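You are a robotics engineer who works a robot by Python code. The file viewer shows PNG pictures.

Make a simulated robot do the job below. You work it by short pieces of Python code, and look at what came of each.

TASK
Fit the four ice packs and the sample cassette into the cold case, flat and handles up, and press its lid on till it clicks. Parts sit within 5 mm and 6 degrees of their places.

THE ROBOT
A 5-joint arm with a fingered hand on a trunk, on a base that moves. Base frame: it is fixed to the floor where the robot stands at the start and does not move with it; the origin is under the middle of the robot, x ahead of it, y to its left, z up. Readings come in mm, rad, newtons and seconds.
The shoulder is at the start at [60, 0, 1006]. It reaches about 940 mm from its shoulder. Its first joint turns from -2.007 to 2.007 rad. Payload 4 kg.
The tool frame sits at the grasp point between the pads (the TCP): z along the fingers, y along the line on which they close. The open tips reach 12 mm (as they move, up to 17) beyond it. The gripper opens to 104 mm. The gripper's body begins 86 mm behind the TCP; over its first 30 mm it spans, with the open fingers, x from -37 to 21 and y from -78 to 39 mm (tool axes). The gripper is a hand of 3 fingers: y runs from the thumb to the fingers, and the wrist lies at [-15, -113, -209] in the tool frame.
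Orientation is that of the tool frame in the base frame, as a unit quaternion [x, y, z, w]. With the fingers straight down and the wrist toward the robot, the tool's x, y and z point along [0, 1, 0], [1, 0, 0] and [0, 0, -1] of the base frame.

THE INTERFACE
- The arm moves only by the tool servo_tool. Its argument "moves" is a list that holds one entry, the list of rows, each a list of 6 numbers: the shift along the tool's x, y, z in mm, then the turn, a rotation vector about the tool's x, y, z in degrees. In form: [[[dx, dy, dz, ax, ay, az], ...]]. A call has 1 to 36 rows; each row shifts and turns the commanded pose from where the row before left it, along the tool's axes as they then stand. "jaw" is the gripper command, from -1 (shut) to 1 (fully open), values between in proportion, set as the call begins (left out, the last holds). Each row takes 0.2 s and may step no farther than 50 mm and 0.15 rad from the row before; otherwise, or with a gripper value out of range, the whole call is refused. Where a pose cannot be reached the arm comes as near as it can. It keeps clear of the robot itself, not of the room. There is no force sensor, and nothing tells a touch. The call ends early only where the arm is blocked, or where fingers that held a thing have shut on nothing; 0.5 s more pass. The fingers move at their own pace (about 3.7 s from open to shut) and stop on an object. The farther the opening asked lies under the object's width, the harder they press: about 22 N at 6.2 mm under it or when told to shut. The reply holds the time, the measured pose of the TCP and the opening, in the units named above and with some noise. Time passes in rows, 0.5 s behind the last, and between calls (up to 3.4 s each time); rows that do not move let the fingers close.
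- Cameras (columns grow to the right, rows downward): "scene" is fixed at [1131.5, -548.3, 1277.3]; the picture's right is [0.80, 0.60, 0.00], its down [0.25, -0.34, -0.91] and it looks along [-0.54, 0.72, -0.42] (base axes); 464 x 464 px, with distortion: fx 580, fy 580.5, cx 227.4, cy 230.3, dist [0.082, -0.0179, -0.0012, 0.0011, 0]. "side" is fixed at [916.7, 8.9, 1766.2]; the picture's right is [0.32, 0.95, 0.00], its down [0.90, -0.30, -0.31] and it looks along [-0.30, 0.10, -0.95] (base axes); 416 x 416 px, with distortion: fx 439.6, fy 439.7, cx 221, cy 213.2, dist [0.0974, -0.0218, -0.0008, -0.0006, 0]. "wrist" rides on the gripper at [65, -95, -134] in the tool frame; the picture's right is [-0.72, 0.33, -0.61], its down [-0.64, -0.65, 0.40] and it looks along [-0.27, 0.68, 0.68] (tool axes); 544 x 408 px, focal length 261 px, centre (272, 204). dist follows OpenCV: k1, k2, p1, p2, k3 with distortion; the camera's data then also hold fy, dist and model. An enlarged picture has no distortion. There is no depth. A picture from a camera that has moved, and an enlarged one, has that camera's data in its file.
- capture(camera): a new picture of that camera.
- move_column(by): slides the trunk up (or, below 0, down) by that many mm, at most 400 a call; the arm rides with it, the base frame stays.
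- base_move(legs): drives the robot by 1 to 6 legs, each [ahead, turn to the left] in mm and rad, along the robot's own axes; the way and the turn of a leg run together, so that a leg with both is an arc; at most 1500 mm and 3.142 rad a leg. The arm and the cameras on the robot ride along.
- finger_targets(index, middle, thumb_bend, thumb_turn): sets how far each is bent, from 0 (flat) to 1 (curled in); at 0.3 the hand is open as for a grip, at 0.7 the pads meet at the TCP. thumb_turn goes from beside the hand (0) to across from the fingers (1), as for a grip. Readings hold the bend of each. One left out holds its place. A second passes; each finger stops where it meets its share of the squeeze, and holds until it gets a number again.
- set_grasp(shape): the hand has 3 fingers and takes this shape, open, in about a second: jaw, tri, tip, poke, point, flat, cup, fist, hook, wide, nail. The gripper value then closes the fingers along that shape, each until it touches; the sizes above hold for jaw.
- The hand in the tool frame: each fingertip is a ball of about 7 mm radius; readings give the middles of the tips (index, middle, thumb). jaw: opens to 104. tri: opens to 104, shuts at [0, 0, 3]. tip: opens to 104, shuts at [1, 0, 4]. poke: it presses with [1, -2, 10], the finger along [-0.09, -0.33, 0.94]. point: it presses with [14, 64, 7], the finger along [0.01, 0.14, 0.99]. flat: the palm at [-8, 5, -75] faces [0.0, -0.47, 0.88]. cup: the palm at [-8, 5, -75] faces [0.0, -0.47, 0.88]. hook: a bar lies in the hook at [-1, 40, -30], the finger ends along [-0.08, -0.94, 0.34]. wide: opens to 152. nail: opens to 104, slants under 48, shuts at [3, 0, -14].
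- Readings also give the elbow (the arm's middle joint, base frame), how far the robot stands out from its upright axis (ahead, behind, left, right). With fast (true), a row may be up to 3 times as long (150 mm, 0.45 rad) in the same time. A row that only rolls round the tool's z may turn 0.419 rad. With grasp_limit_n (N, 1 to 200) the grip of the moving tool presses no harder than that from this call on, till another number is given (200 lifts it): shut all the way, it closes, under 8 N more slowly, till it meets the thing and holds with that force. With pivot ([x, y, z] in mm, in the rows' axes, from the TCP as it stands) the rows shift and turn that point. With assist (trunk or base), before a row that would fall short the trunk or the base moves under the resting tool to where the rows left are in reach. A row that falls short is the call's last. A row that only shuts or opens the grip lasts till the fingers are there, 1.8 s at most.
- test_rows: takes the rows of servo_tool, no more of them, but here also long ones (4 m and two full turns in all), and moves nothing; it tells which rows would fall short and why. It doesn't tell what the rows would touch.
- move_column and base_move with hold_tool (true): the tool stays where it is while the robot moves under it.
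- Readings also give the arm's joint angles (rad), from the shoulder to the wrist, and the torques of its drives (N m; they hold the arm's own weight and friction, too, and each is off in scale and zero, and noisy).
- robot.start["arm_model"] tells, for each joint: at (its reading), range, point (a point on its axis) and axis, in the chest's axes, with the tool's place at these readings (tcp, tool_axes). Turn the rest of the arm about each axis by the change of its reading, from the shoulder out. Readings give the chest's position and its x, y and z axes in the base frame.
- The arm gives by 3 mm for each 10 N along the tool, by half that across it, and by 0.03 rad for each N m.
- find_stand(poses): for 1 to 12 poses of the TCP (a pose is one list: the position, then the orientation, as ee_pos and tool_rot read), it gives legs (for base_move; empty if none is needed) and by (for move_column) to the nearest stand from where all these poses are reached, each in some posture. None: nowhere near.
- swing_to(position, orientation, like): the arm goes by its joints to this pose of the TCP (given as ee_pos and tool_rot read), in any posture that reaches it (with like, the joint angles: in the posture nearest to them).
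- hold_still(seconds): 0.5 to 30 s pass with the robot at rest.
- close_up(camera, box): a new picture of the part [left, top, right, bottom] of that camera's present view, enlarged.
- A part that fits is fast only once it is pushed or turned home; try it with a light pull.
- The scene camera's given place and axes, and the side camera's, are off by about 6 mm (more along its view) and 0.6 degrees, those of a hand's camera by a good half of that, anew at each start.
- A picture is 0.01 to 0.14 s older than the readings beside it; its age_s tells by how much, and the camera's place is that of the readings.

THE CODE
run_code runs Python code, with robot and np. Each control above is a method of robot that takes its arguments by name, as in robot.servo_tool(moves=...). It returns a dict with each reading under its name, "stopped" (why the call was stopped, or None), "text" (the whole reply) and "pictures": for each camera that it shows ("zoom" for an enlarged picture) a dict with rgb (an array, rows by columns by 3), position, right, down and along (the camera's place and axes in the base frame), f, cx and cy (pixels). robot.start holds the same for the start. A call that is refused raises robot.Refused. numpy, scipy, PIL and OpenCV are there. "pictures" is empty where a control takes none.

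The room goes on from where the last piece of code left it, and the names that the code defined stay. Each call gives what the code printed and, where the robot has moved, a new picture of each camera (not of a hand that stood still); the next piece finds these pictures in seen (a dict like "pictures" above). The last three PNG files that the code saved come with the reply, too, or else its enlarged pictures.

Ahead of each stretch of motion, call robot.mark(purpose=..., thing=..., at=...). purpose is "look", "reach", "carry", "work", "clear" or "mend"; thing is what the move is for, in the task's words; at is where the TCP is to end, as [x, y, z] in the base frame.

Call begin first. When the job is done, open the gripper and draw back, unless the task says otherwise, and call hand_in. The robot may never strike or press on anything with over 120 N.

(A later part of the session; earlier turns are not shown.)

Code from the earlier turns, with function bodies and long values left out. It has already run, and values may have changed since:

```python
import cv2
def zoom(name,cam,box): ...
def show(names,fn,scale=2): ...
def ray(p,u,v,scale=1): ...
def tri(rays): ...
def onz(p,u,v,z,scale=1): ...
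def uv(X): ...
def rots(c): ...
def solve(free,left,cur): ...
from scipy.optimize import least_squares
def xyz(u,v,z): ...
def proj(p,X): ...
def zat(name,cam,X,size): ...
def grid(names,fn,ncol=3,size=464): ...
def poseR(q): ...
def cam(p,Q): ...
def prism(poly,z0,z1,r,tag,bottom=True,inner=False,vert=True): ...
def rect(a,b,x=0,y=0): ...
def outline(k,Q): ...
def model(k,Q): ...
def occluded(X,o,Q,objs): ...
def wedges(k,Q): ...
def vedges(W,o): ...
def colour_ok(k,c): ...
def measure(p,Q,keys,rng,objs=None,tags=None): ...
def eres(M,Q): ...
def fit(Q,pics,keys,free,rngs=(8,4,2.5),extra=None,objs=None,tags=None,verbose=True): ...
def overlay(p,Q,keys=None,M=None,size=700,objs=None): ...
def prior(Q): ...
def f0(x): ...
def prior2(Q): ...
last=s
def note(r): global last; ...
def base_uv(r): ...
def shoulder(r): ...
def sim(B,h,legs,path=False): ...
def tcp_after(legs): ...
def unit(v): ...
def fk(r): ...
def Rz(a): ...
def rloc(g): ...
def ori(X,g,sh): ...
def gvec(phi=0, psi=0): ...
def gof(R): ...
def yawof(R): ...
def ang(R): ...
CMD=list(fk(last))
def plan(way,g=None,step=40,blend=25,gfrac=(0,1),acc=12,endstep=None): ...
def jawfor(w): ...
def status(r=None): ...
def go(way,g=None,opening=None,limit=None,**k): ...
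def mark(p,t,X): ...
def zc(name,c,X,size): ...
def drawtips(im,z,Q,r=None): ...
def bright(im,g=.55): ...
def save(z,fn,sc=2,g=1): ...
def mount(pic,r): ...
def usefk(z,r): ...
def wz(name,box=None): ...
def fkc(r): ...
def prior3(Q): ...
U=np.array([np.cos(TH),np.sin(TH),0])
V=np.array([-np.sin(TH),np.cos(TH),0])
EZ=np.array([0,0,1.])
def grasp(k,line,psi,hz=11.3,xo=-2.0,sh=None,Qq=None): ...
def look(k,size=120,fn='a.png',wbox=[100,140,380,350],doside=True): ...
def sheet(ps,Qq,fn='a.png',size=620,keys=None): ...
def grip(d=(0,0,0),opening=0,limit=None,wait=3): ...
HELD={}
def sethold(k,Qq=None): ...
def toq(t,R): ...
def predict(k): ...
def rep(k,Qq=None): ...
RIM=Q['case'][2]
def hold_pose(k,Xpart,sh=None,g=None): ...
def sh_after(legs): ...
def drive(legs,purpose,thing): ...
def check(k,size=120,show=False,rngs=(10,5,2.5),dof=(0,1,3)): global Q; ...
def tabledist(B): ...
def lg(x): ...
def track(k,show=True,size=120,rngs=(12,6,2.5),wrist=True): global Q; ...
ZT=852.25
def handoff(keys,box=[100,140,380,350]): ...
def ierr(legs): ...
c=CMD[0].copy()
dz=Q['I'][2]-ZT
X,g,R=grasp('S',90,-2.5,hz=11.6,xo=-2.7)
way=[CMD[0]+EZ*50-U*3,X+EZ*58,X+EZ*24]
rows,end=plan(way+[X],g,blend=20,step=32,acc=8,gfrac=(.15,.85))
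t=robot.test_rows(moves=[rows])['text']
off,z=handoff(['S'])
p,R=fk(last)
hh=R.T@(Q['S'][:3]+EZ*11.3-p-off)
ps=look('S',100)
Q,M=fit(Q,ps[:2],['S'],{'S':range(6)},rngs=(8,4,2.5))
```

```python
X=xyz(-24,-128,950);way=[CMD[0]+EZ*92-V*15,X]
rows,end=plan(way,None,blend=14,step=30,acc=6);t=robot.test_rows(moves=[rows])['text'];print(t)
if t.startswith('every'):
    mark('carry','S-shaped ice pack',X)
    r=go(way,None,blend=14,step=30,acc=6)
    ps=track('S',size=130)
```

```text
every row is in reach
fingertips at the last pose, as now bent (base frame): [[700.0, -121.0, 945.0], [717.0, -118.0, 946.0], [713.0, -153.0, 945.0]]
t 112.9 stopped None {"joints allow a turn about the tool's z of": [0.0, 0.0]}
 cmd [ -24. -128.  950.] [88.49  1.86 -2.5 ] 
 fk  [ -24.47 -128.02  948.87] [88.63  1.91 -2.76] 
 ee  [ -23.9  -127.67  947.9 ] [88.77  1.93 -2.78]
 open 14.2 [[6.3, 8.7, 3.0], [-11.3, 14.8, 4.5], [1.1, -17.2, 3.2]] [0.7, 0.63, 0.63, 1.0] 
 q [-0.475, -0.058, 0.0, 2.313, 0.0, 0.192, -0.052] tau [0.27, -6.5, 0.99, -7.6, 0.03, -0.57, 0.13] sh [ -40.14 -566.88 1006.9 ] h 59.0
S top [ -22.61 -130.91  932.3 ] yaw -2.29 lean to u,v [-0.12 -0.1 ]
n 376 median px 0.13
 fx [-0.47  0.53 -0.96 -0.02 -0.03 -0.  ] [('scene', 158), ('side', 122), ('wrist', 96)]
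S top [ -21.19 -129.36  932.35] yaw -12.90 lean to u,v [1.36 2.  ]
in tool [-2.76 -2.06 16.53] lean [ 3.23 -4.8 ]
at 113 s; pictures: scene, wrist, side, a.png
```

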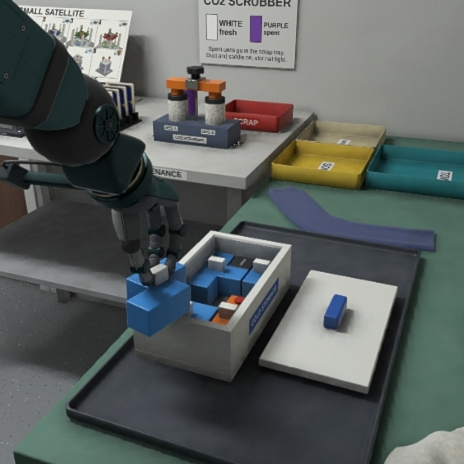

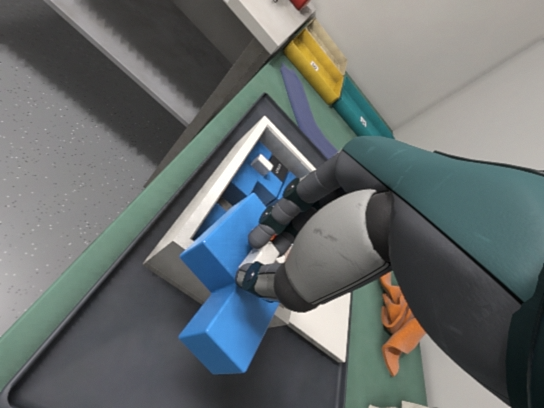

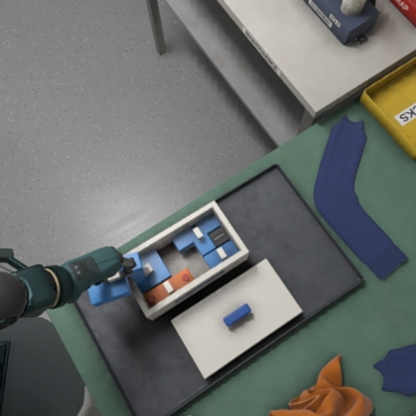

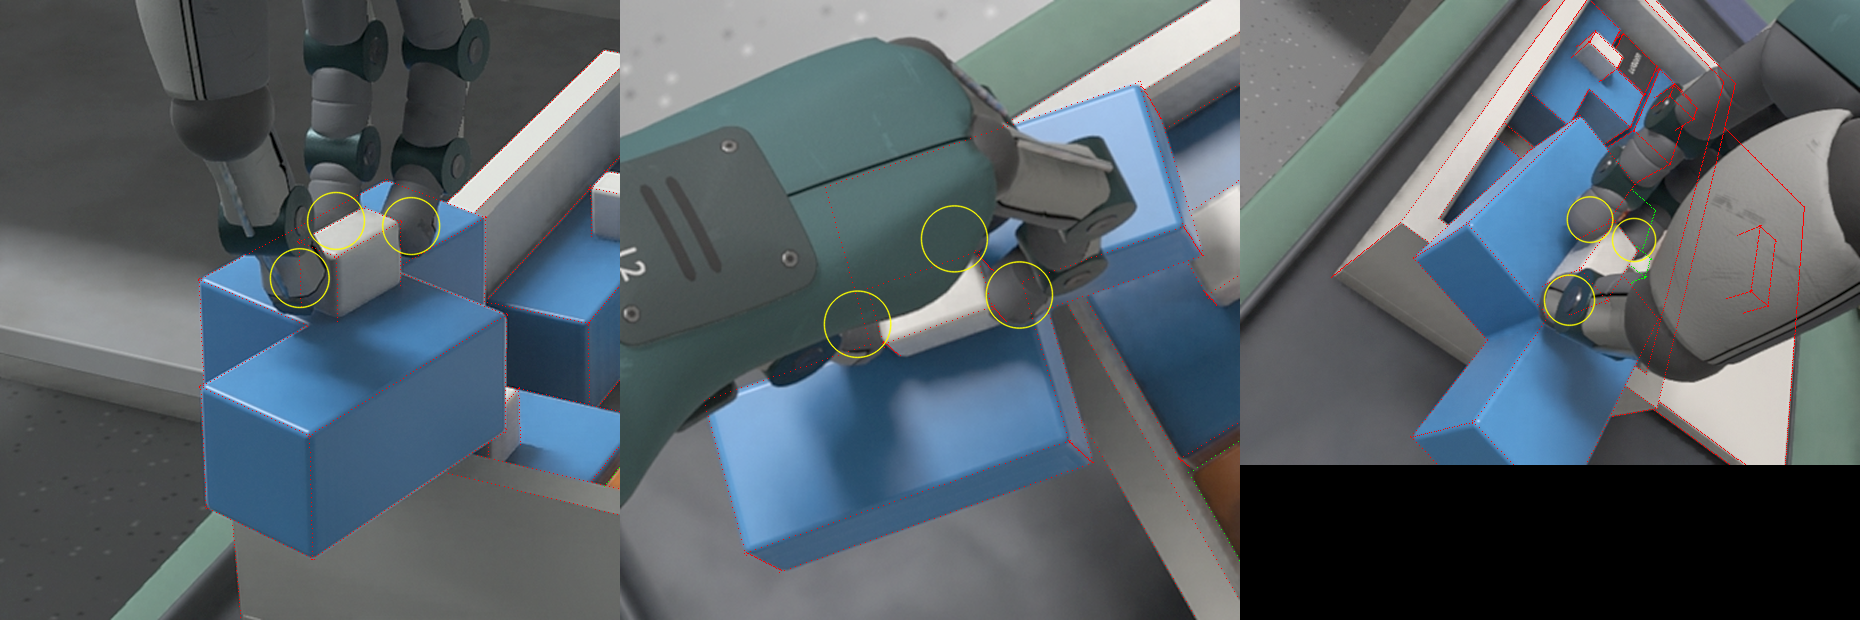

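```python
r=note(robot.hold_still(seconds=1.0));status()
ps=track('S',size=130,show=False)
```

```text
t 113.9 stopped None {}
 cmd [ -24. -128.  950.] [88.49  1.86 -2.5 ] 
 fk  [ -24.42 -127.54  949.41] [88.63  1.91 -2.76] 
 ee  [ -23.9  -127.25  948.  ] [88.77  1.92 -2.67]
 open 14.8 [[5.5, 10.3, 2.8], [-11.3, 14.8, 4.5], [0.0, -16.5, 3.1]] [0.69, 0.63, 0.63, 1.0] 
 q [-0.475, -0.058, 0.0, 2.311, 0.0, 0.194, -0.052] tau [0.08, -6.53, 1.02, -7.23, 0.0, -0.63, 0.15] sh [ -40.12 -566.78 1006.89] h 59.0
S top [ -21.14 -128.89  932.89] yaw -12.90 lean to u,v [1.36 2.01]
n 379 median px 0.13
 fx [-0.74  0.72 -0.78 -0.03 -0.03 -0.  ] [('scene', 158), ('side', 125), ('wrist', 96)]
S top [ -20.72 -129.    932.6 ] yaw -12.24 lean to u,v [1.5  2.61]
in tool [-3.17 -2.18 16.84] lean [ 3.35 -5.4 ]
at 114 s; pictures: scene, wrist, side, 287_zoom.png, 288_zoom.png, 289_zoom.png
```

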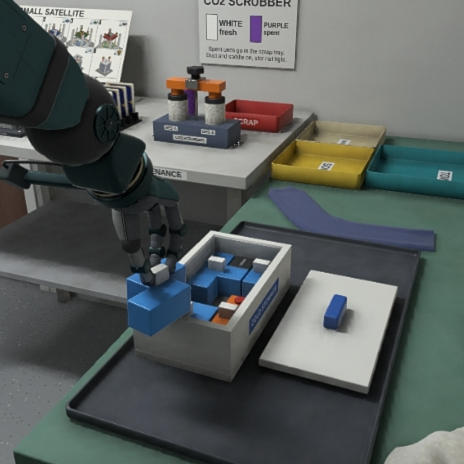

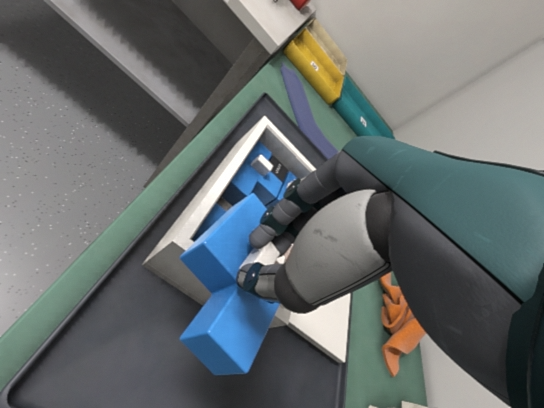

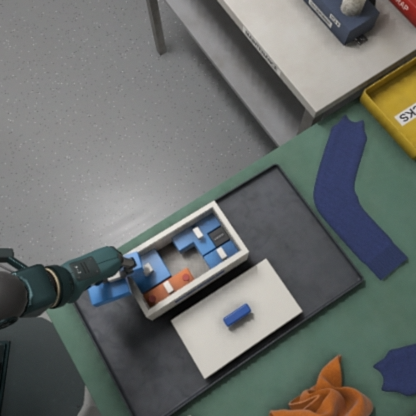

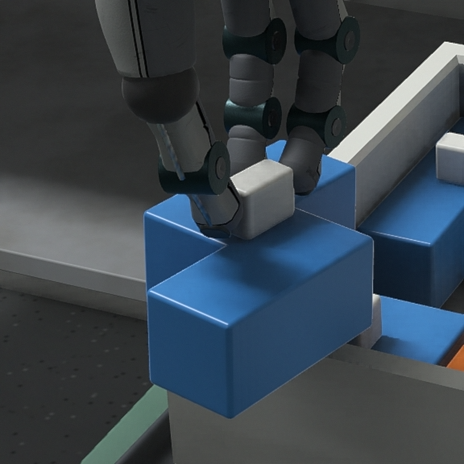

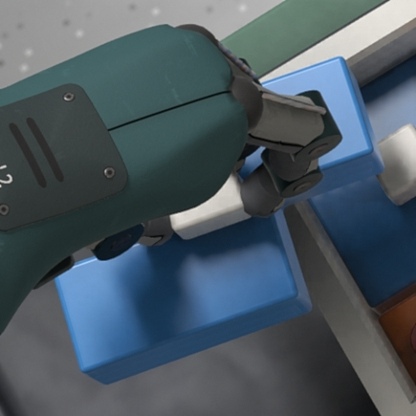

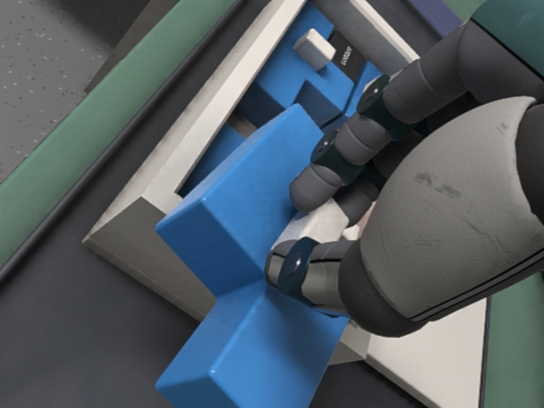

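```python
mark('carry','S-shaped ice pack',CMD[0])
r=note(robot.base_move(legs=[[-42.,float(np.radians(-58))]],hold_tool=True));CMD[:]=fk(r);status();print(base_uv(r))
ps=track('S',size=130)
B,h=base_uv(last);tS=xyz(0,0,ZT)
for rad in (360,380,400):
    th=-np.radians(86)-h;lg=[[rad*th,th]];pa=sim(B,h,lg,True)
    d=least_squares(lambda x:[hold_pose('S',tS,sh_after(lg+[[x[0],0]]))[3]+90],[-240.],diff_step=1e-3).x[0]
    print(rad,pa[-1],tabledist(pa).min(),d,uv(tcp_after(lg)))
```

```text
t 122.6 stopped None {}
 cmd [ -30.27 -125.78  947.9 ] [88.9   1.72 -2.46] 
 fk  [ -30.27 -125.78  947.9 ] [88.9   1.72 -2.46] 
 ee  [ -30.2  -124.43  947.7 ] [88.99  1.78 -2.45]
 open 14.9 [[5.5, 10.3, 2.8], [-11.4, 15.6, 4.7], [0.0, -16.5, 3.1]] [0.69, 0.63, 0.63, 1.0] 
 q [-1.485, 0.136, 0.0, 2.084, 0.0, 0.232, -0.047] tau [-0.11, -9.01, 0.96, -7.48, 0.01, -0.59, 0.21] sh [ -45.86 -635.65 1005.91] h 1.7
(array([-105.83, -637.4 ]), np.float64(0.02905069393878648))
S top [ -26.62 -127.3   931.09] yaw -11.95 lean to u,v [1.68 2.91]
n 378 median px 0.16
 fx [ 0.07  0.64 -1.66 -0.02 -0.02 -0.01] [('scene', 156), ('side', 119), ('wrist', 103)]
S top [ -26.42 -127.74  932.44] yaw -11.47 lean to u,v [1.77 2.88]
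in tool [-3.42 -2.55 15.48] lean [ 3.44 -5.38]
360 [-475.43 -302.64   -1.5 ] 342.5794300636923 -300.36570603509756 [  40.23 -357.3   947.7 ]
380 [-495.97 -284.04   -1.5 ] 342.60038122213035 -279.57178792150694 [  19.65 -338.7   947.7 ]
400 [-516.5  -265.45   -1.5 ] 342.6230392517789 -258.7778698102182 [  -0.83 -320.14  947.7 ]
at 123 s; pictures: scene, wrist, side, a.png
```

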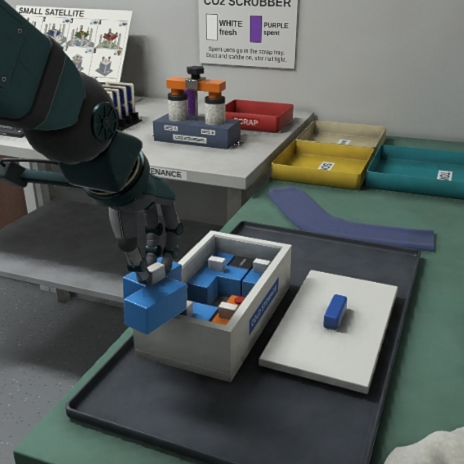

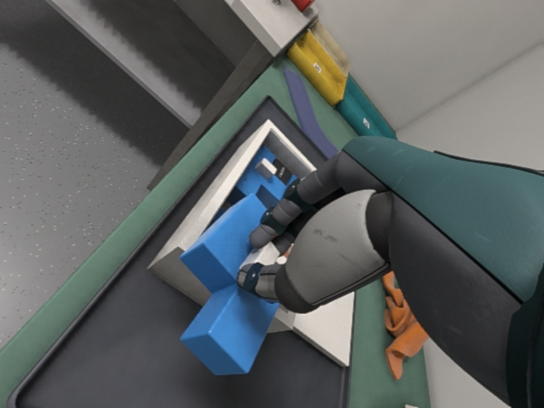

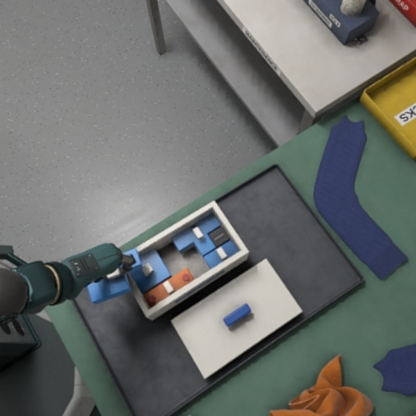

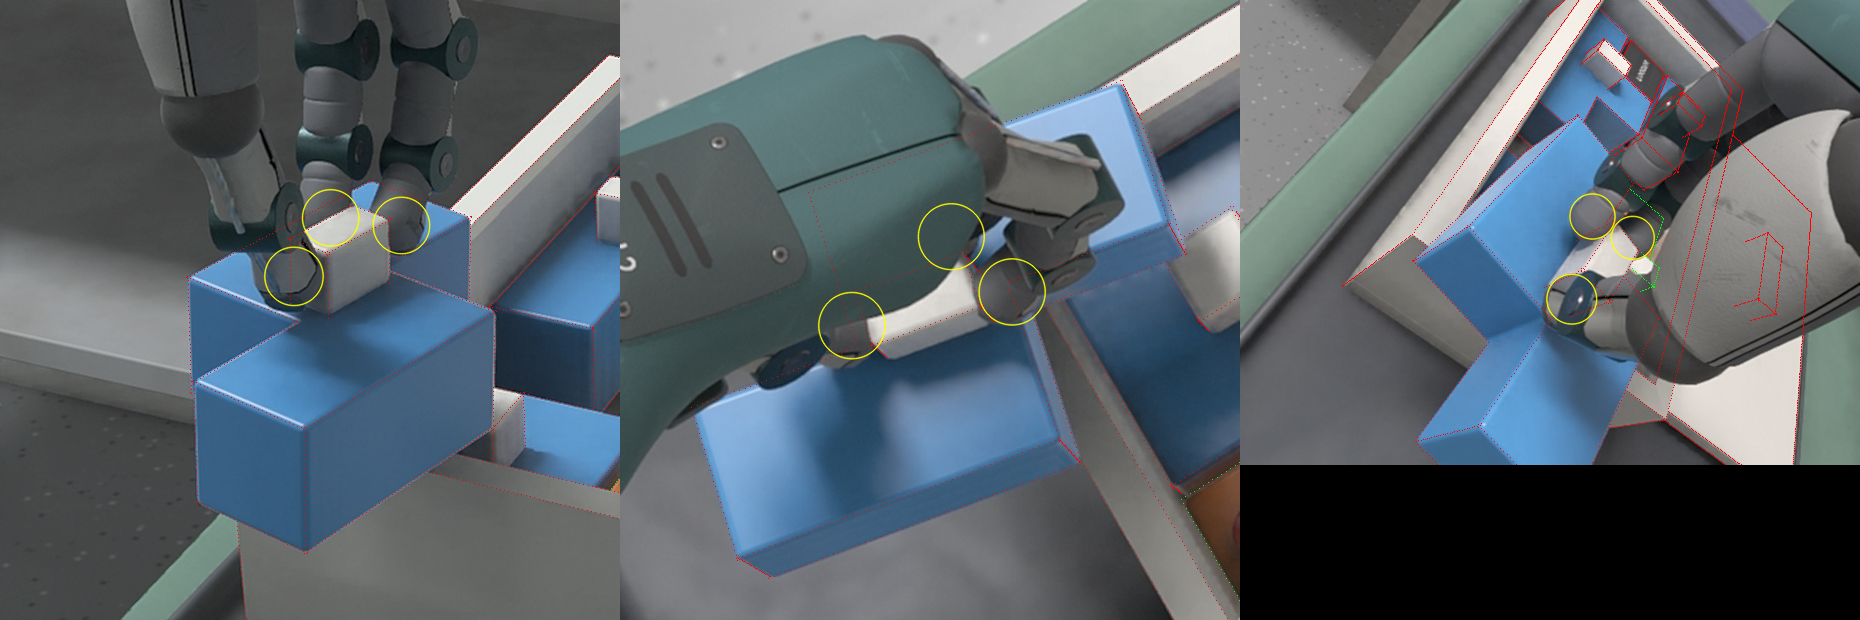

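```python
th=-np.radians(87)-h
r=drive([[455*th,th]],'carry','S-shaped ice pack');print(base_uv(r))
predict('S');z=wz('lw',[100,140,380,350])
Q['fx']=np.array([0.07,.64,-1.66,0,0,0]);z['fix']='fx'
Q2,M=fit(Q,[z],['S'],{'S':range(6)},rngs=(12,6,2.5),extra=lambda q:(q['S']-Q['S'])/np.array([1,1,1,4,3,3]));rep('S');rep('S',Q2);sheet([z],Q2)
```

```text
t 127.2 stopped None {'cut short': 'leg 1'}
 cmd [ -69.8  -257.87  947.07] [ 1.17  1.64 -2.47] 
 fk  [ -69.8  -257.87  947.07] [ 1.17  1.64 -2.47] 
 ee  [ -69.09 -259.11  947.9 ] [ 1.26  1.72 -2.47]
 open 14.9 [[6.0, 9.3, 2.5], [-11.8, 15.4, 4.3], [0.0, -16.5, 3.1]] [0.69, 0.64, 0.62, 1.0] 
 q [-1.487, 0.136, 0.0, 2.084, 0.0, 0.232, -0.045] tau [-0.03, -9.2, 1.01, -7.37, 0.01, -0.62, 0.15] sh [-579.92 -263.37 1005.  ] h -86.1
 wanted sh [-570.31 -266.29 1005.9 ] -87.00000000000001
(array([-584.01, -203.51]), np.float64(-1.5025494858821453))
n 92 median px 0.26
S top [ -71.61 -261.77  931.6 ] yaw -99.20 lean to u,v [ 2.94 -1.73]
S top [ -71.7  -261.8   932.28] yaw -102.67 lean to u,v [2.9  3.04]
at 127 s; pictures: scene, wrist, side, a.png
```

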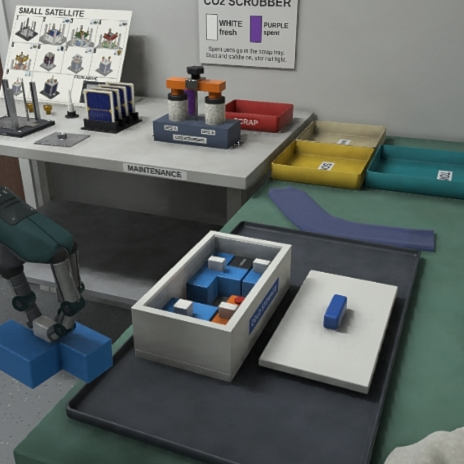

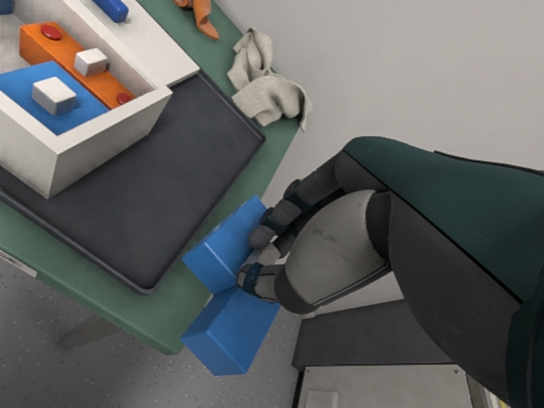

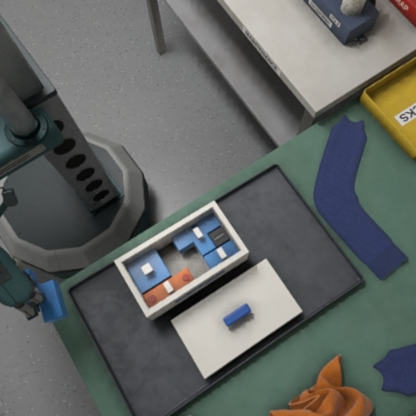

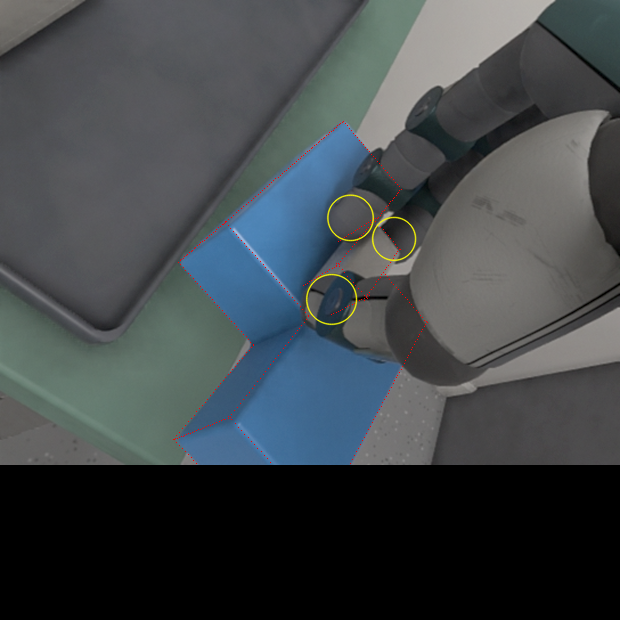

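```python
for k in 'OTDI': check(k,110,dof=(0,1,2,3),rngs=(5,2.5))
ps=track('S',size=150,rngs=(16,10,5,2.5))
th=np.radians(-92)-base_uv(last)[1]
d=least_squares(lambda x:[hold_pose('S',tS,sh_after([[x[0],th]]))[3]+90],[-200.],diff_step=1e-3).x[0];print(d,uv(sh_after([[d,th]])),uv(tcp_after([[d,th]])))
```

```text
n 149 median px 0.33
O top [-18.86 -73.36 852.04] yaw -0.08 lean to u,v [0. 0.]
  moved [ 0.04  0.24 -0.7  -0.03  0.    0.  ]
n 143 median px 0.14
T top [-27.32  55.01 852.26] yaw 90.37 lean to u,v [0. 0.]
  moved [ 0.14  0.08  0.03 -0.11  0.    0.  ]
n 111 median px 0.12
D top [ 36.7   73.14 852.3 ] yaw -90.35 lean to u,v [0. 0.]
  moved [-0.03 -0.01  0.05 -0.11  0.    0.  ]
n 149 median px 0.14
I top [ 36.74 -55.28 852.09] yaw -0.06 lean to u,v [0. 0.]
  moved [-0.04  0.   -0.16  0.01  0.    0.  ]
S top [ -71.61 -261.77  931.6 ] yaw -99.20 lean to u,v [ 2.94 -1.73]
n 360 median px 0.09
 fx [ 2.64  0.95 -1.12 -0.03  0.07 -0.04] [('scene', 140), ('side', 127), ('wrist', 93)]
S top [ -70.66 -265.17  932.95] yaw -101.41 lean to u,v [2.35 0.54]
in tool [-6.88 -1.61 14.27] lean [ 1.15 -4.84]
-140.3694363118024 [-588.44 -123.19 1005.  ] [ -79.91 -171.51  947.9 ]
at 127 s; pictures: a.png
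```

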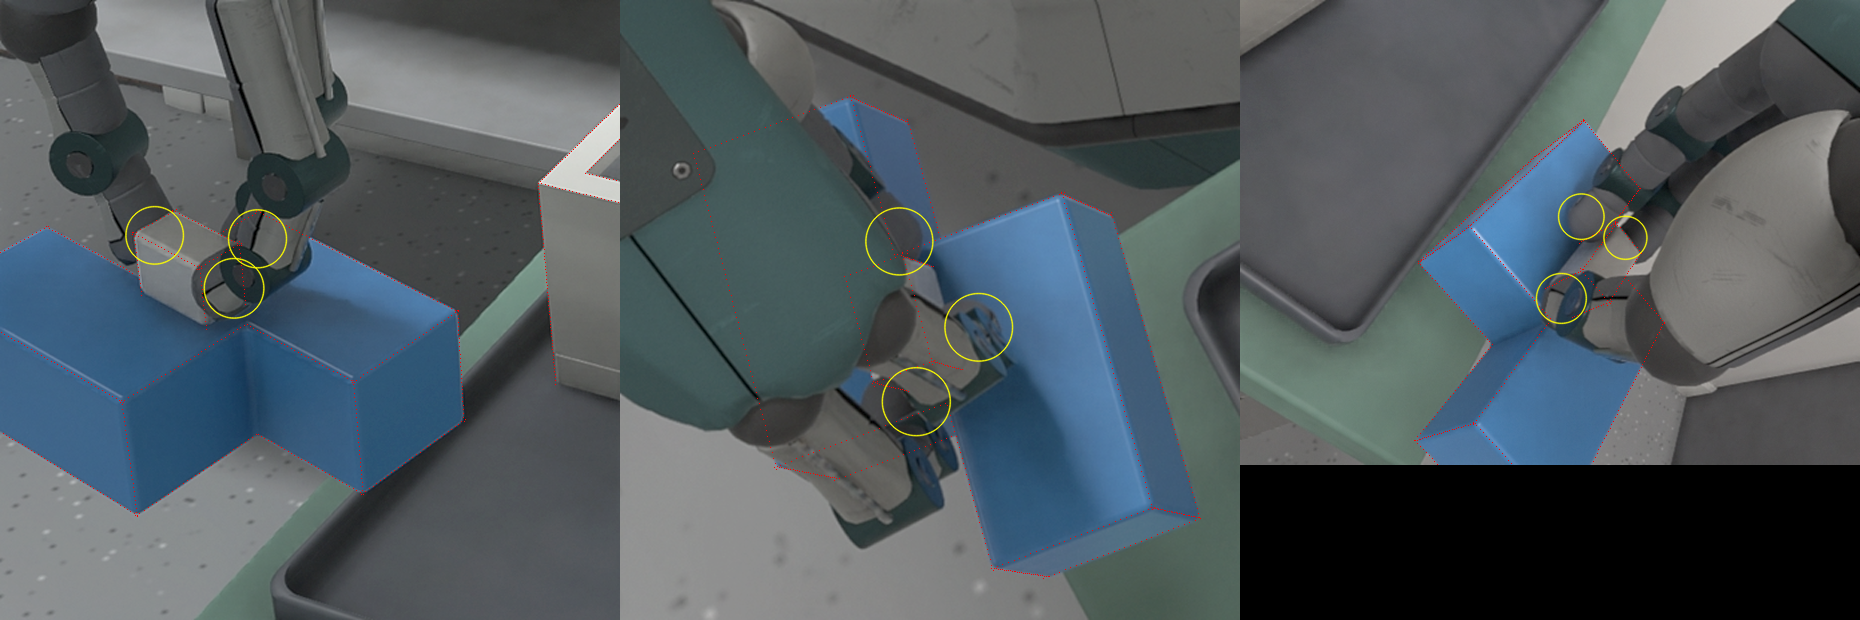

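```python
th=np.radians(3)
d=least_squares(lambda x:[hold_pose('S',tS,sh_after([[x[0],th]]))[3]+90],[-140.],diff_step=1e-3).x[0]
r=drive([[d-6,th]],'carry','S-shaped ice pack')
ps=track('S',size=140,show=False)
def best_g(k,Xp,want,maxlean=2.,share=1.):
    X,g,R,yw=hold_pose(k,Xp);a=ang(R);y2=hold_pose(k,Xp,g=gvec(a[1]+1,a[2]))[3]
    dphi=np.clip(share*(want-yw)/(y2-yw),-maxlean,maxlean);o=hold_pose(k,Xp,g=gvec(a[1]+dphi,a[2]));print('level yaw %.2f lean %.2f -> yaw %.2f'%(yw,dphi,o[3]));return o
X,g,R,yw=best_g('S',xyz(0,0,RIM+33.5+6),-90)
mark('carry','S-shaped ice pack',X-EZ*68)
r=go([np.r_[X[:2],CMD[0][2]-3],X],g,blend=6,step=26,acc=6,endstep=4,gfrac=(0,.85))
ps=track('S',size=120)
```

```text
t 128.9 stopped None {}
 cmd [-81.48 -85.84 948.15] [ 4.36  1.63 -2.47] 
 fk  [-81.48 -85.84 948.15] [ 4.36  1.63 -2.47] 
 ee  [-80.09 -85.46 947.7 ] [ 4.29  1.72 -2.51]
 open 15.0 [[6.0, 9.3, 2.5], [-11.8, 15.4, 4.3], [0.0, -16.5, 3.1]] [0.69, 0.64, 0.62, 1.0] 
 q [-1.487, 0.136, 0.0, 2.084, 0.0, 0.232, -0.045] tau [-0.12, -9.11, 1.09, -7.4, 0.04, -0.6, 0.22] sh [-590.5  -119.71 1006.09] h -82.9
 wanted sh [-590.58 -117.52 1005.  ] -83.08974405059878
S top [-81.93 -93.17 934.02] yaw -98.22 lean to u,v [2.32 0.66]
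n 317 median px 0.11
 fx [ 2.03  0.3   0.13 -0.    0.07 -0.02] [('scene', 143), ('side', 88), ('wrist', 86)]
S top [-80.59 -92.78 932.9 ] yaw -98.06 lean to u,v [2.29 0.36]
in tool [-6.56 -0.3  15.44] lean [ 1.44 -4.79]
level yaw -89.87 lean -0.11 -> yaw -90.00
t 132.0 stopped None {"joints allow a turn about the tool's z of": [0.0, 0.0]}
 cmd [ -2.44   6.55 935.26] [12.4   1.33 -4.79] 
 fk  [ -2.53   7.37 934.95] [12.47  1.35 -4.89] 
 ee  [ -0.78   7.48 934.9 ] [12.52  1.47 -4.82]
 open 14.1 [[5.7, 10.1, 2.9], [-12.5, 16.1, 5.2], [-0.7, -17.2, 3.0]] [0.69, 0.63, 0.63, 1.0] 
 q [-1.637, 0.377, 0.0, 1.808, 0.0, 0.225, -0.035] tau [0.0, -12.52, 1.07, -7.29, 0.03, -0.7, 0.13] sh [-590.59 -119.59 1006.1 ] h -82.9
S top [ -0.06   0.83 919.7 ] yaw -89.93 lean to u,v [-0.08 -0.12]
n 271 median px 0.12
 fx [ 2.16  0.78  0.32 -0.02  0.08 -0.02] [('scene', 112), ('side', 84), ('wrist', 75)]
S top [  0.28   0.22 919.26] yaw -87.41 lean to u,v [ 0.04 -0.42]
in tool [-7.22 -0.14 15.91] lean [ 1.77 -4.83]
at 132 s; pictures: scene, wrist, side, a.png
```

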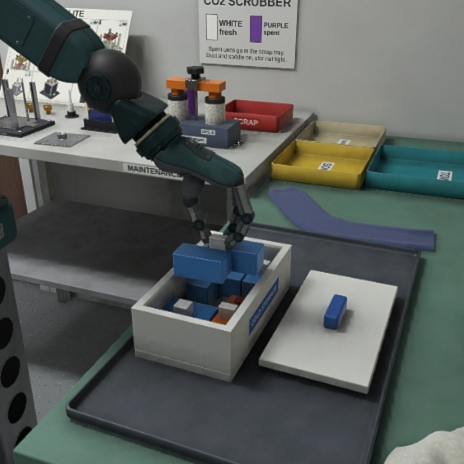

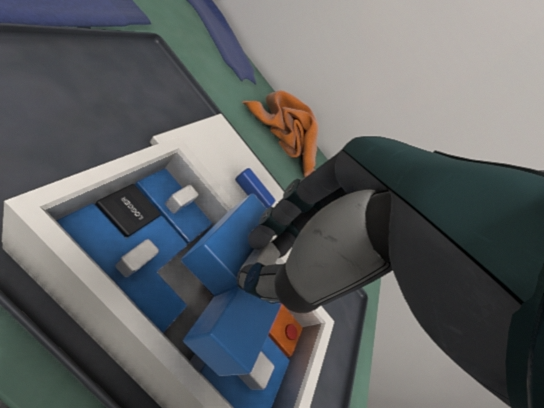

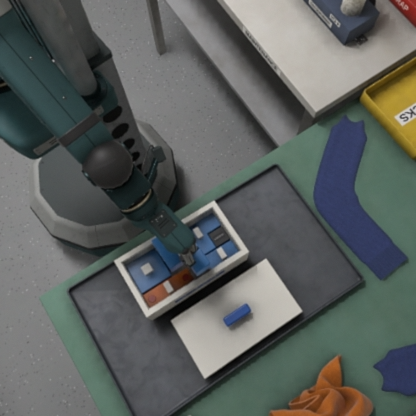

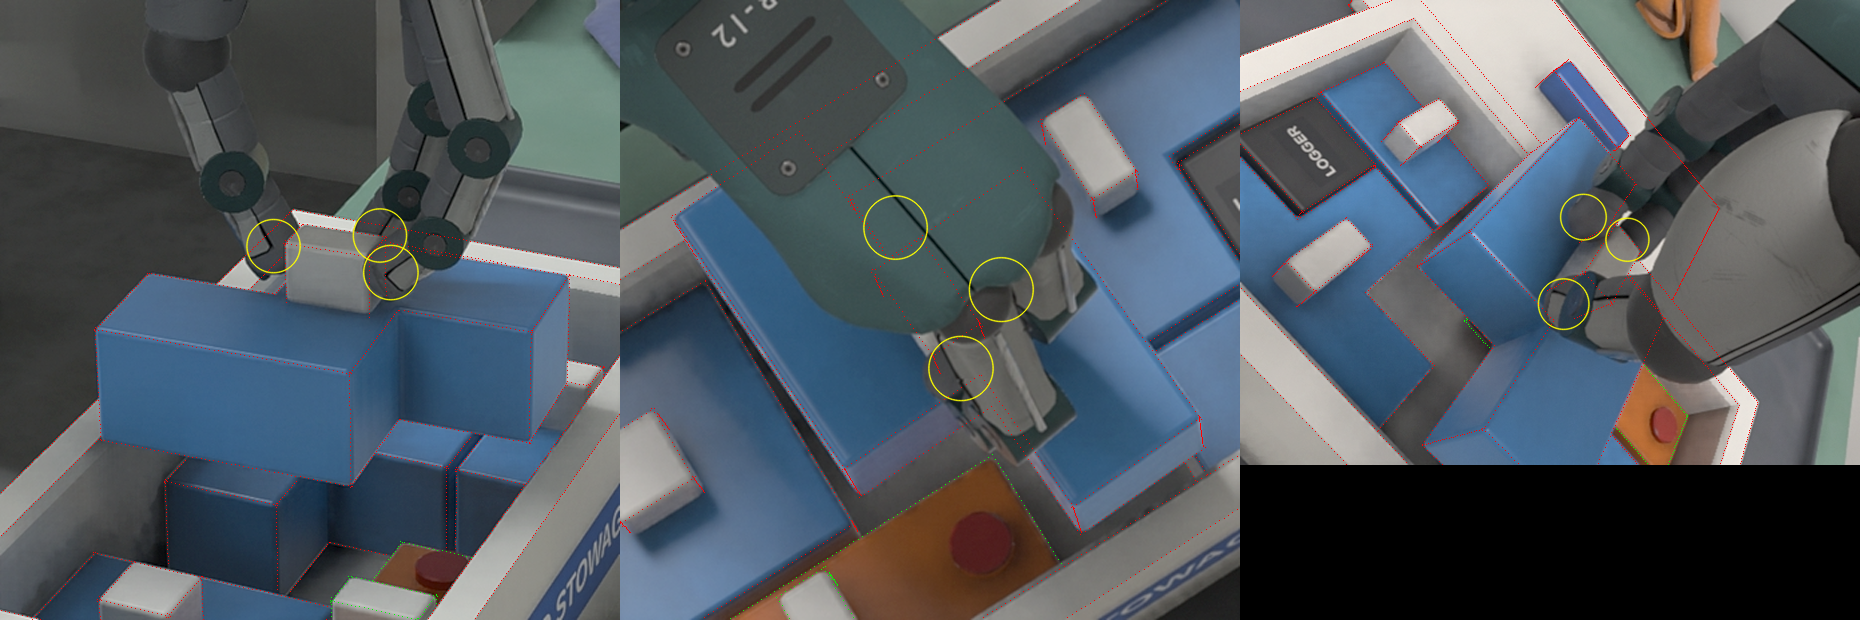

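```python
def relmove(k,Xp,g):
    # tool target that takes the measured part to Xp, keeping the present lag between command and arm
    p,R=fk(last);X,g,Rn,yw=hold_pose(k,Xp,g=g);return X+(CMD[0]-p),yw
g=gvec(.1,-4.8);X,yw=relmove('S',xyz(0,-.8,ZT+33.5+5),g);print(yw,uv(X))
r=go([np.r_[X[:2],CMD[0][2]-3],X],g,blend=2,step=8,acc=2,gfrac=(0,.3))
ps=track('S',size=120,rngs=(8,4,2.5))
from matplotlib.path import Path
def poly(k,dz):
    po=np.array(outline(k,Q)[0]);X=Q[k][:3]+np.c_[po,np.full(len(po),dz)]@poseR(Q[k]).T;return np.array([uv(x)[:2] for x in X])
def gaps(k,dz=-33.4,sh=(0,0)):
    a=poly(k,dz)+sh;pts=np.concatenate([np.linspace(a[i],a[(i+1)%len(a)],60) for i in range(len(a))]);o={}
    for j in 'OTDIS':
        if j!=k:
            c=poly(j,0).astype(np.float32);o[j]=round(min(-cv2.pointPolygonTest(c,(float(x),float(y)),True) for x,y in pts),1)
    o['near']=round(float(a[:,0].min()+54.3),1);o['far']=round(float(54.3-a[:,0].max()),1);return o
print(gaps('S'))
```

```text
-89.02125588235458 [ -2.42   5.27 906.91]
t 134.1 stopped None {"joints allow a turn about the tool's z of": [0.0, 0.0]}
 cmd [ -2.42   5.27 906.91] [10.68  0.1  -4.8 ] 
 fk  [ -4.69   6.1  906.75] [11.02  0.27 -4.56] 
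 ee  [ -2.22   4.23 906.6 ] [10.97  0.2  -4.61]
 open 14.1 [[5.7, 10.1, 2.9], [-12.5, 16.1, 5.2], [-0.1, -17.1, 3.2]] [0.69, 0.63, 0.63, 1.0] 
 q [-1.634, 0.415, 0.0, 1.84, 0.0, 0.161, -0.007] tau [-0.11, -12.1, 1.02, -7.37, 0.0, -0.55, 0.16] sh [-590.5  -119.62 1006.1 ] h -82.9
S top [ -2.19  -0.84 890.91] yaw -88.78 lean to u,v [ 0.56 -1.42]
n 263 median px 0.13
 fx [ 2.83  0.43  0.48 -0.    0.09 -0.03] [('scene', 109), ('side', 75), ('wrist', 79)]
S top [ -1.32  -0.89 891.46] yaw -89.36 lean to u,v [ 0.14 -1.33]
in tool [-7.43  0.74 15.43] lean [ 1.6  -4.44]
Traceback (most recent call last):
  File "code53", line 8, in <module>
    from matplotlib.path import Path
ModuleNotFoundError: No module named 'matplotlib'
at 134 s; pictures: scene, wrist, side, a.png
```

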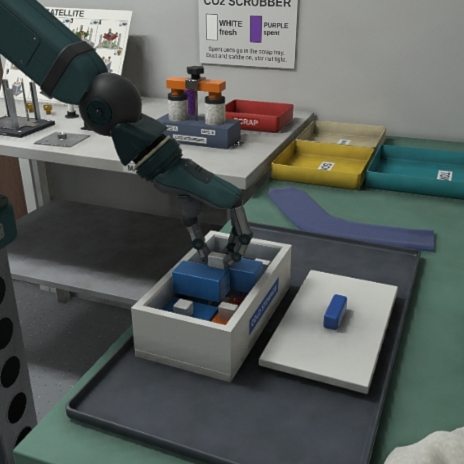

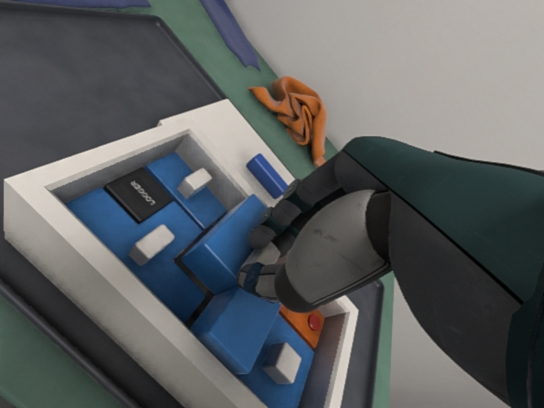

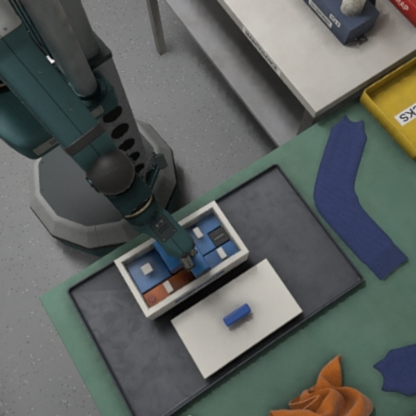

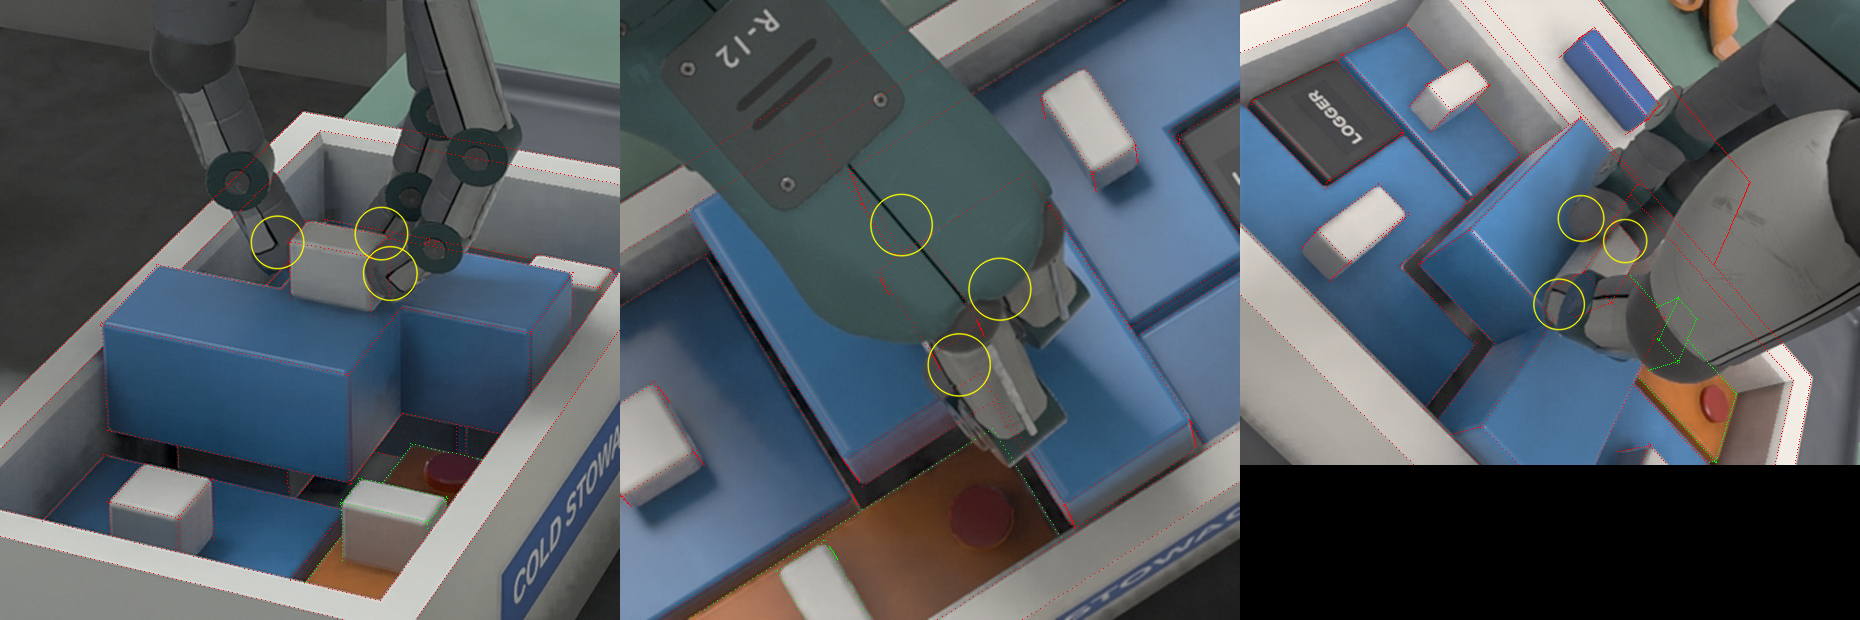

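```python
def poly(k,dz):
    po=np.array(outline(k,Q)[0]);X=Q[k][:3]+np.c_[po,np.full(len(po),dz)]@poseR(Q[k]).T;return np.array([uv(x)[:2] for x in X])
def gaps(k,dz=-33.4,sh=(0,0)):
    a=poly(k,dz)+sh;pts=np.concatenate([np.linspace(a[i],a[(i+1)%len(a)],60) for i in range(len(a))]);o={}
    for j in 'OTDIS':
        if j!=k:
            c=poly(j,0).astype(np.float32);o[j]=round(min(-cv2.pointPolygonTest(c,(float(x),float(y)),True) for x,y in pts),1)
    o['near']=round(float(a[:,0].min()+54.3),1);o['far']=round(float(54.3-a[:,0].max()),1);return o
print(gaps('S'),gaps('S',sh=(1.8,0)))
c=CMD[0].copy();dz=Q['S'][2]-ZT
X=c+U*1.6+V*.5-EZ*dz
r=go([c+U*1.9-EZ*1.5,X],blend=1,step=7,acc=1.5,endstep=2)
ps=track('S',size=120,rngs=(8,4,2.5));print(gaps('S'))
```

```text
{'O': 2.1, 'T': 0.0, 'D': 2.1, 'I': 2.9, 'near': -0.4, 'far': 2.4} {'O': 2.1, 'T': 1.8, 'D': 2.1, 'I': 1.6, 'near': 1.4, 'far': 0.6}
t 136.3 stopped None {"joints allow a turn about the tool's z of": [0.0, 0.0]}
 cmd [ -0.82   5.77 867.7 ] [10.7  0.1 -4.8] 
 fk  [ -1.54   5.55 868.64] [10.9   0.27 -4.62] 
 ee  [  0.01   4.5  867.4 ] [10.97  0.2  -4.61]
 open 15.4 [[5.7, 10.1, 2.9], [-11.8, 14.6, 5.2], [-0.3, -17.1, 2.3]] [0.69, 0.63, 0.62, 1.0] 
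 q [-1.632, 0.487, 0.0, 1.855, 0.0, 0.073, -0.007] tau [0.1, -12.98, 1.07, -6.95, 0.0, -0.73, 0.18] sh [-590.47 -119.52 1006.1 ] h -82.9
S top [  1.82  -1.44 853.35] yaw -89.48 lean to u,v [ 0.07 -1.33]
n 118 median px 0.17
 fx [ 0.1  -1.41  0.11  0.05 -0.    0.  ] [('scene', 27), ('side', 62), ('wrist', 29)]
S top [  0.51   0.1  853.35] yaw -91.22 lean to u,v [ 1.41 -0.79]
in tool [-5.67 -0.25 15.35] lean [ 1.32 -5.85]
{'O': 3.1, 'T': 0.7, 'D': 2.6, 'I': 2.3, 'near': -0.0, 'far': 0.6}
at 136 s; pictures: scene, wrist, side, a.png
```

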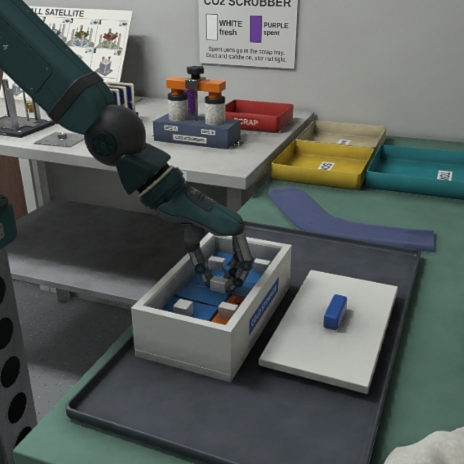

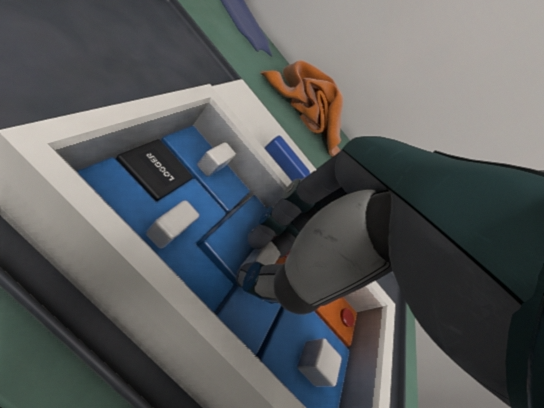

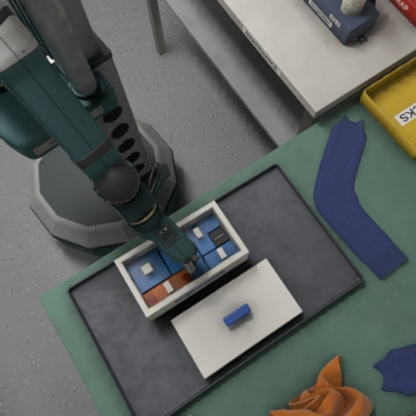

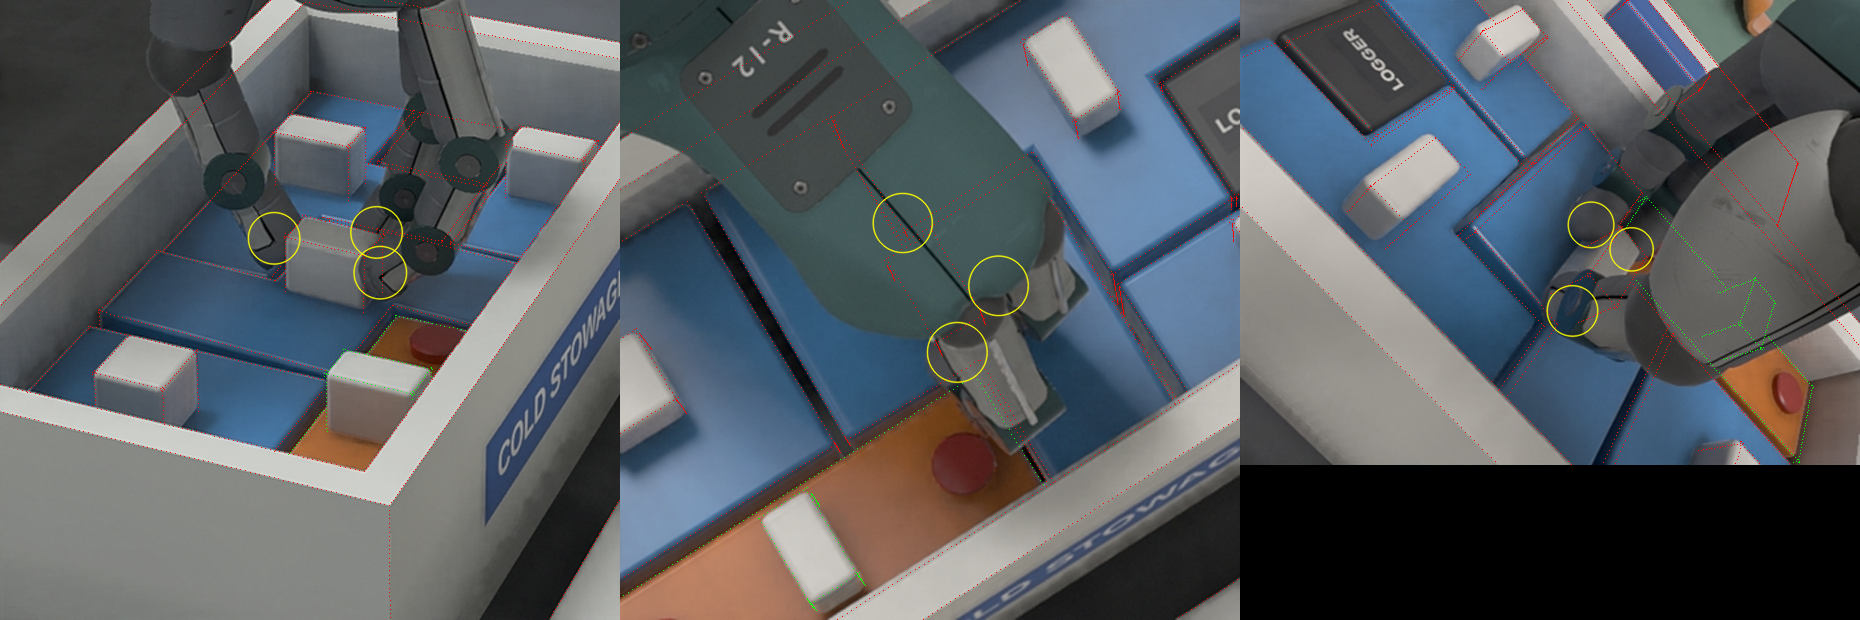

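```python
mark('clear','S-shaped ice pack',CMD[0]+EZ*46)
r=grip(-EZ*1.2,opening=35)
X,g,R=grasp('L',0,-1.5,hz=13.,xo=-2.0);print(uv(X),ang(R))
HELD['L']=(R.T@(Q['L'][:3]-X),R.T@poseR(Q['L']));tL=xyz(0,0,RIM+Q['ldim'][2]);print('yaw at place',hold_pose('L',tL)[3])
way=[CMD[0]+EZ*48,np.r_[X[:2],912],X+EZ*30]
rows,end=plan(way+[X],g,blend=20,step=30,acc=8,gfrac=(.2,.85));t=robot.test_rows(moves=[rows])['text'];print(t)
if t.startswith('every') and last['opening']>29:
    mark('reach','lid',X)
    r=go(way,g,blend=20,step=30,acc=8,gfrac=(.2,.85))
    Q['S'][[2,4,5]]=[ZT,0,0];check('L',170,rngs=(5,2.5))
    ps=look('L',110);off,z=handoff(['L'],[0,100,400,400])
    sheet([ps[0],zc('k1','scene',xyz(0,0,865),150),zc('k2','side',xyz(0,0,865),130)],Q)
```

```text
t 137.6 stopped None {"joints allow a turn about the tool's z of": [0.0, 0.0]}
 cmd [ -0.82   5.77 866.5 ] [10.69  0.1  -4.8 ] 
 fk  [ -1.19   4.29 867.47] [10.78  0.27 -4.57] 
 ee  [  0.55   4.16 866.8 ] [10.81  0.35 -4.57]
 open 35.6 [[6.0, 24.8, 4.7], [-11.0, 24.4, 3.8], [0.5, -25.9, 2.8]] [0.56, 0.56, 0.56, 1.0] 
 q [-1.63, 0.49, 0.0, 1.854, 0.0, 0.072, -0.007] tau [0.04, -12.24, 0.95, -6.07, 0.02, -0.5, 0.16] sh [-590.6  -119.59 1006.1 ] h -82.9
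[157.24  34.81 843.16] [ 0.02 -7.87 -1.5 ]
yaw at place -0.512595282874539
every row is in reach
fingertips at the last pose, as now bent (base frame): [[869.0, 79.0, 841.0], [873.0, 63.0, 839.0], [821.0, 61.0, 840.0]]
t 140.4 stopped None {"joints allow a turn about the tool's z of": [0.0, 0.0]}
 cmd [157.24  34.81 873.16] [ 0.02 -7.87 -1.5 ] 
 fk  [156.28  33.32 873.86] [-0.06 -7.86 -1.53] 
 ee  [159.85  33.52 873.4 ] [-0.07 -7.92 -1.39]
 open 35.4 [[6.1, 23.2, 4.0], [-11.0, 24.4, 3.8], [0.5, -25.9, 2.8]] [0.56, 0.57, 0.55, 1.0] 
 q [-1.62, 0.937, 0.0, 1.026, 0.0, 0.494, 0.218] tau [0.01, -17.28, 0.97, -7.02, 0.05, -0.5, 0.12] sh [-590.59 -119.59 1006.1 ] h -82.9
n 353 median px 0.08
L top [157.4   33.32 826.13] yaw 0.02 lean to u,v [0. 0.]
  moved [ 0.06 -0.02  0.    0.    0.    0.  ]
n 137 median px 0.12
hand off 1.3905407285038487 -1.534652380069181 0.770394907769969
at 140 s; pictures: scene, wrist, side, a.png
```

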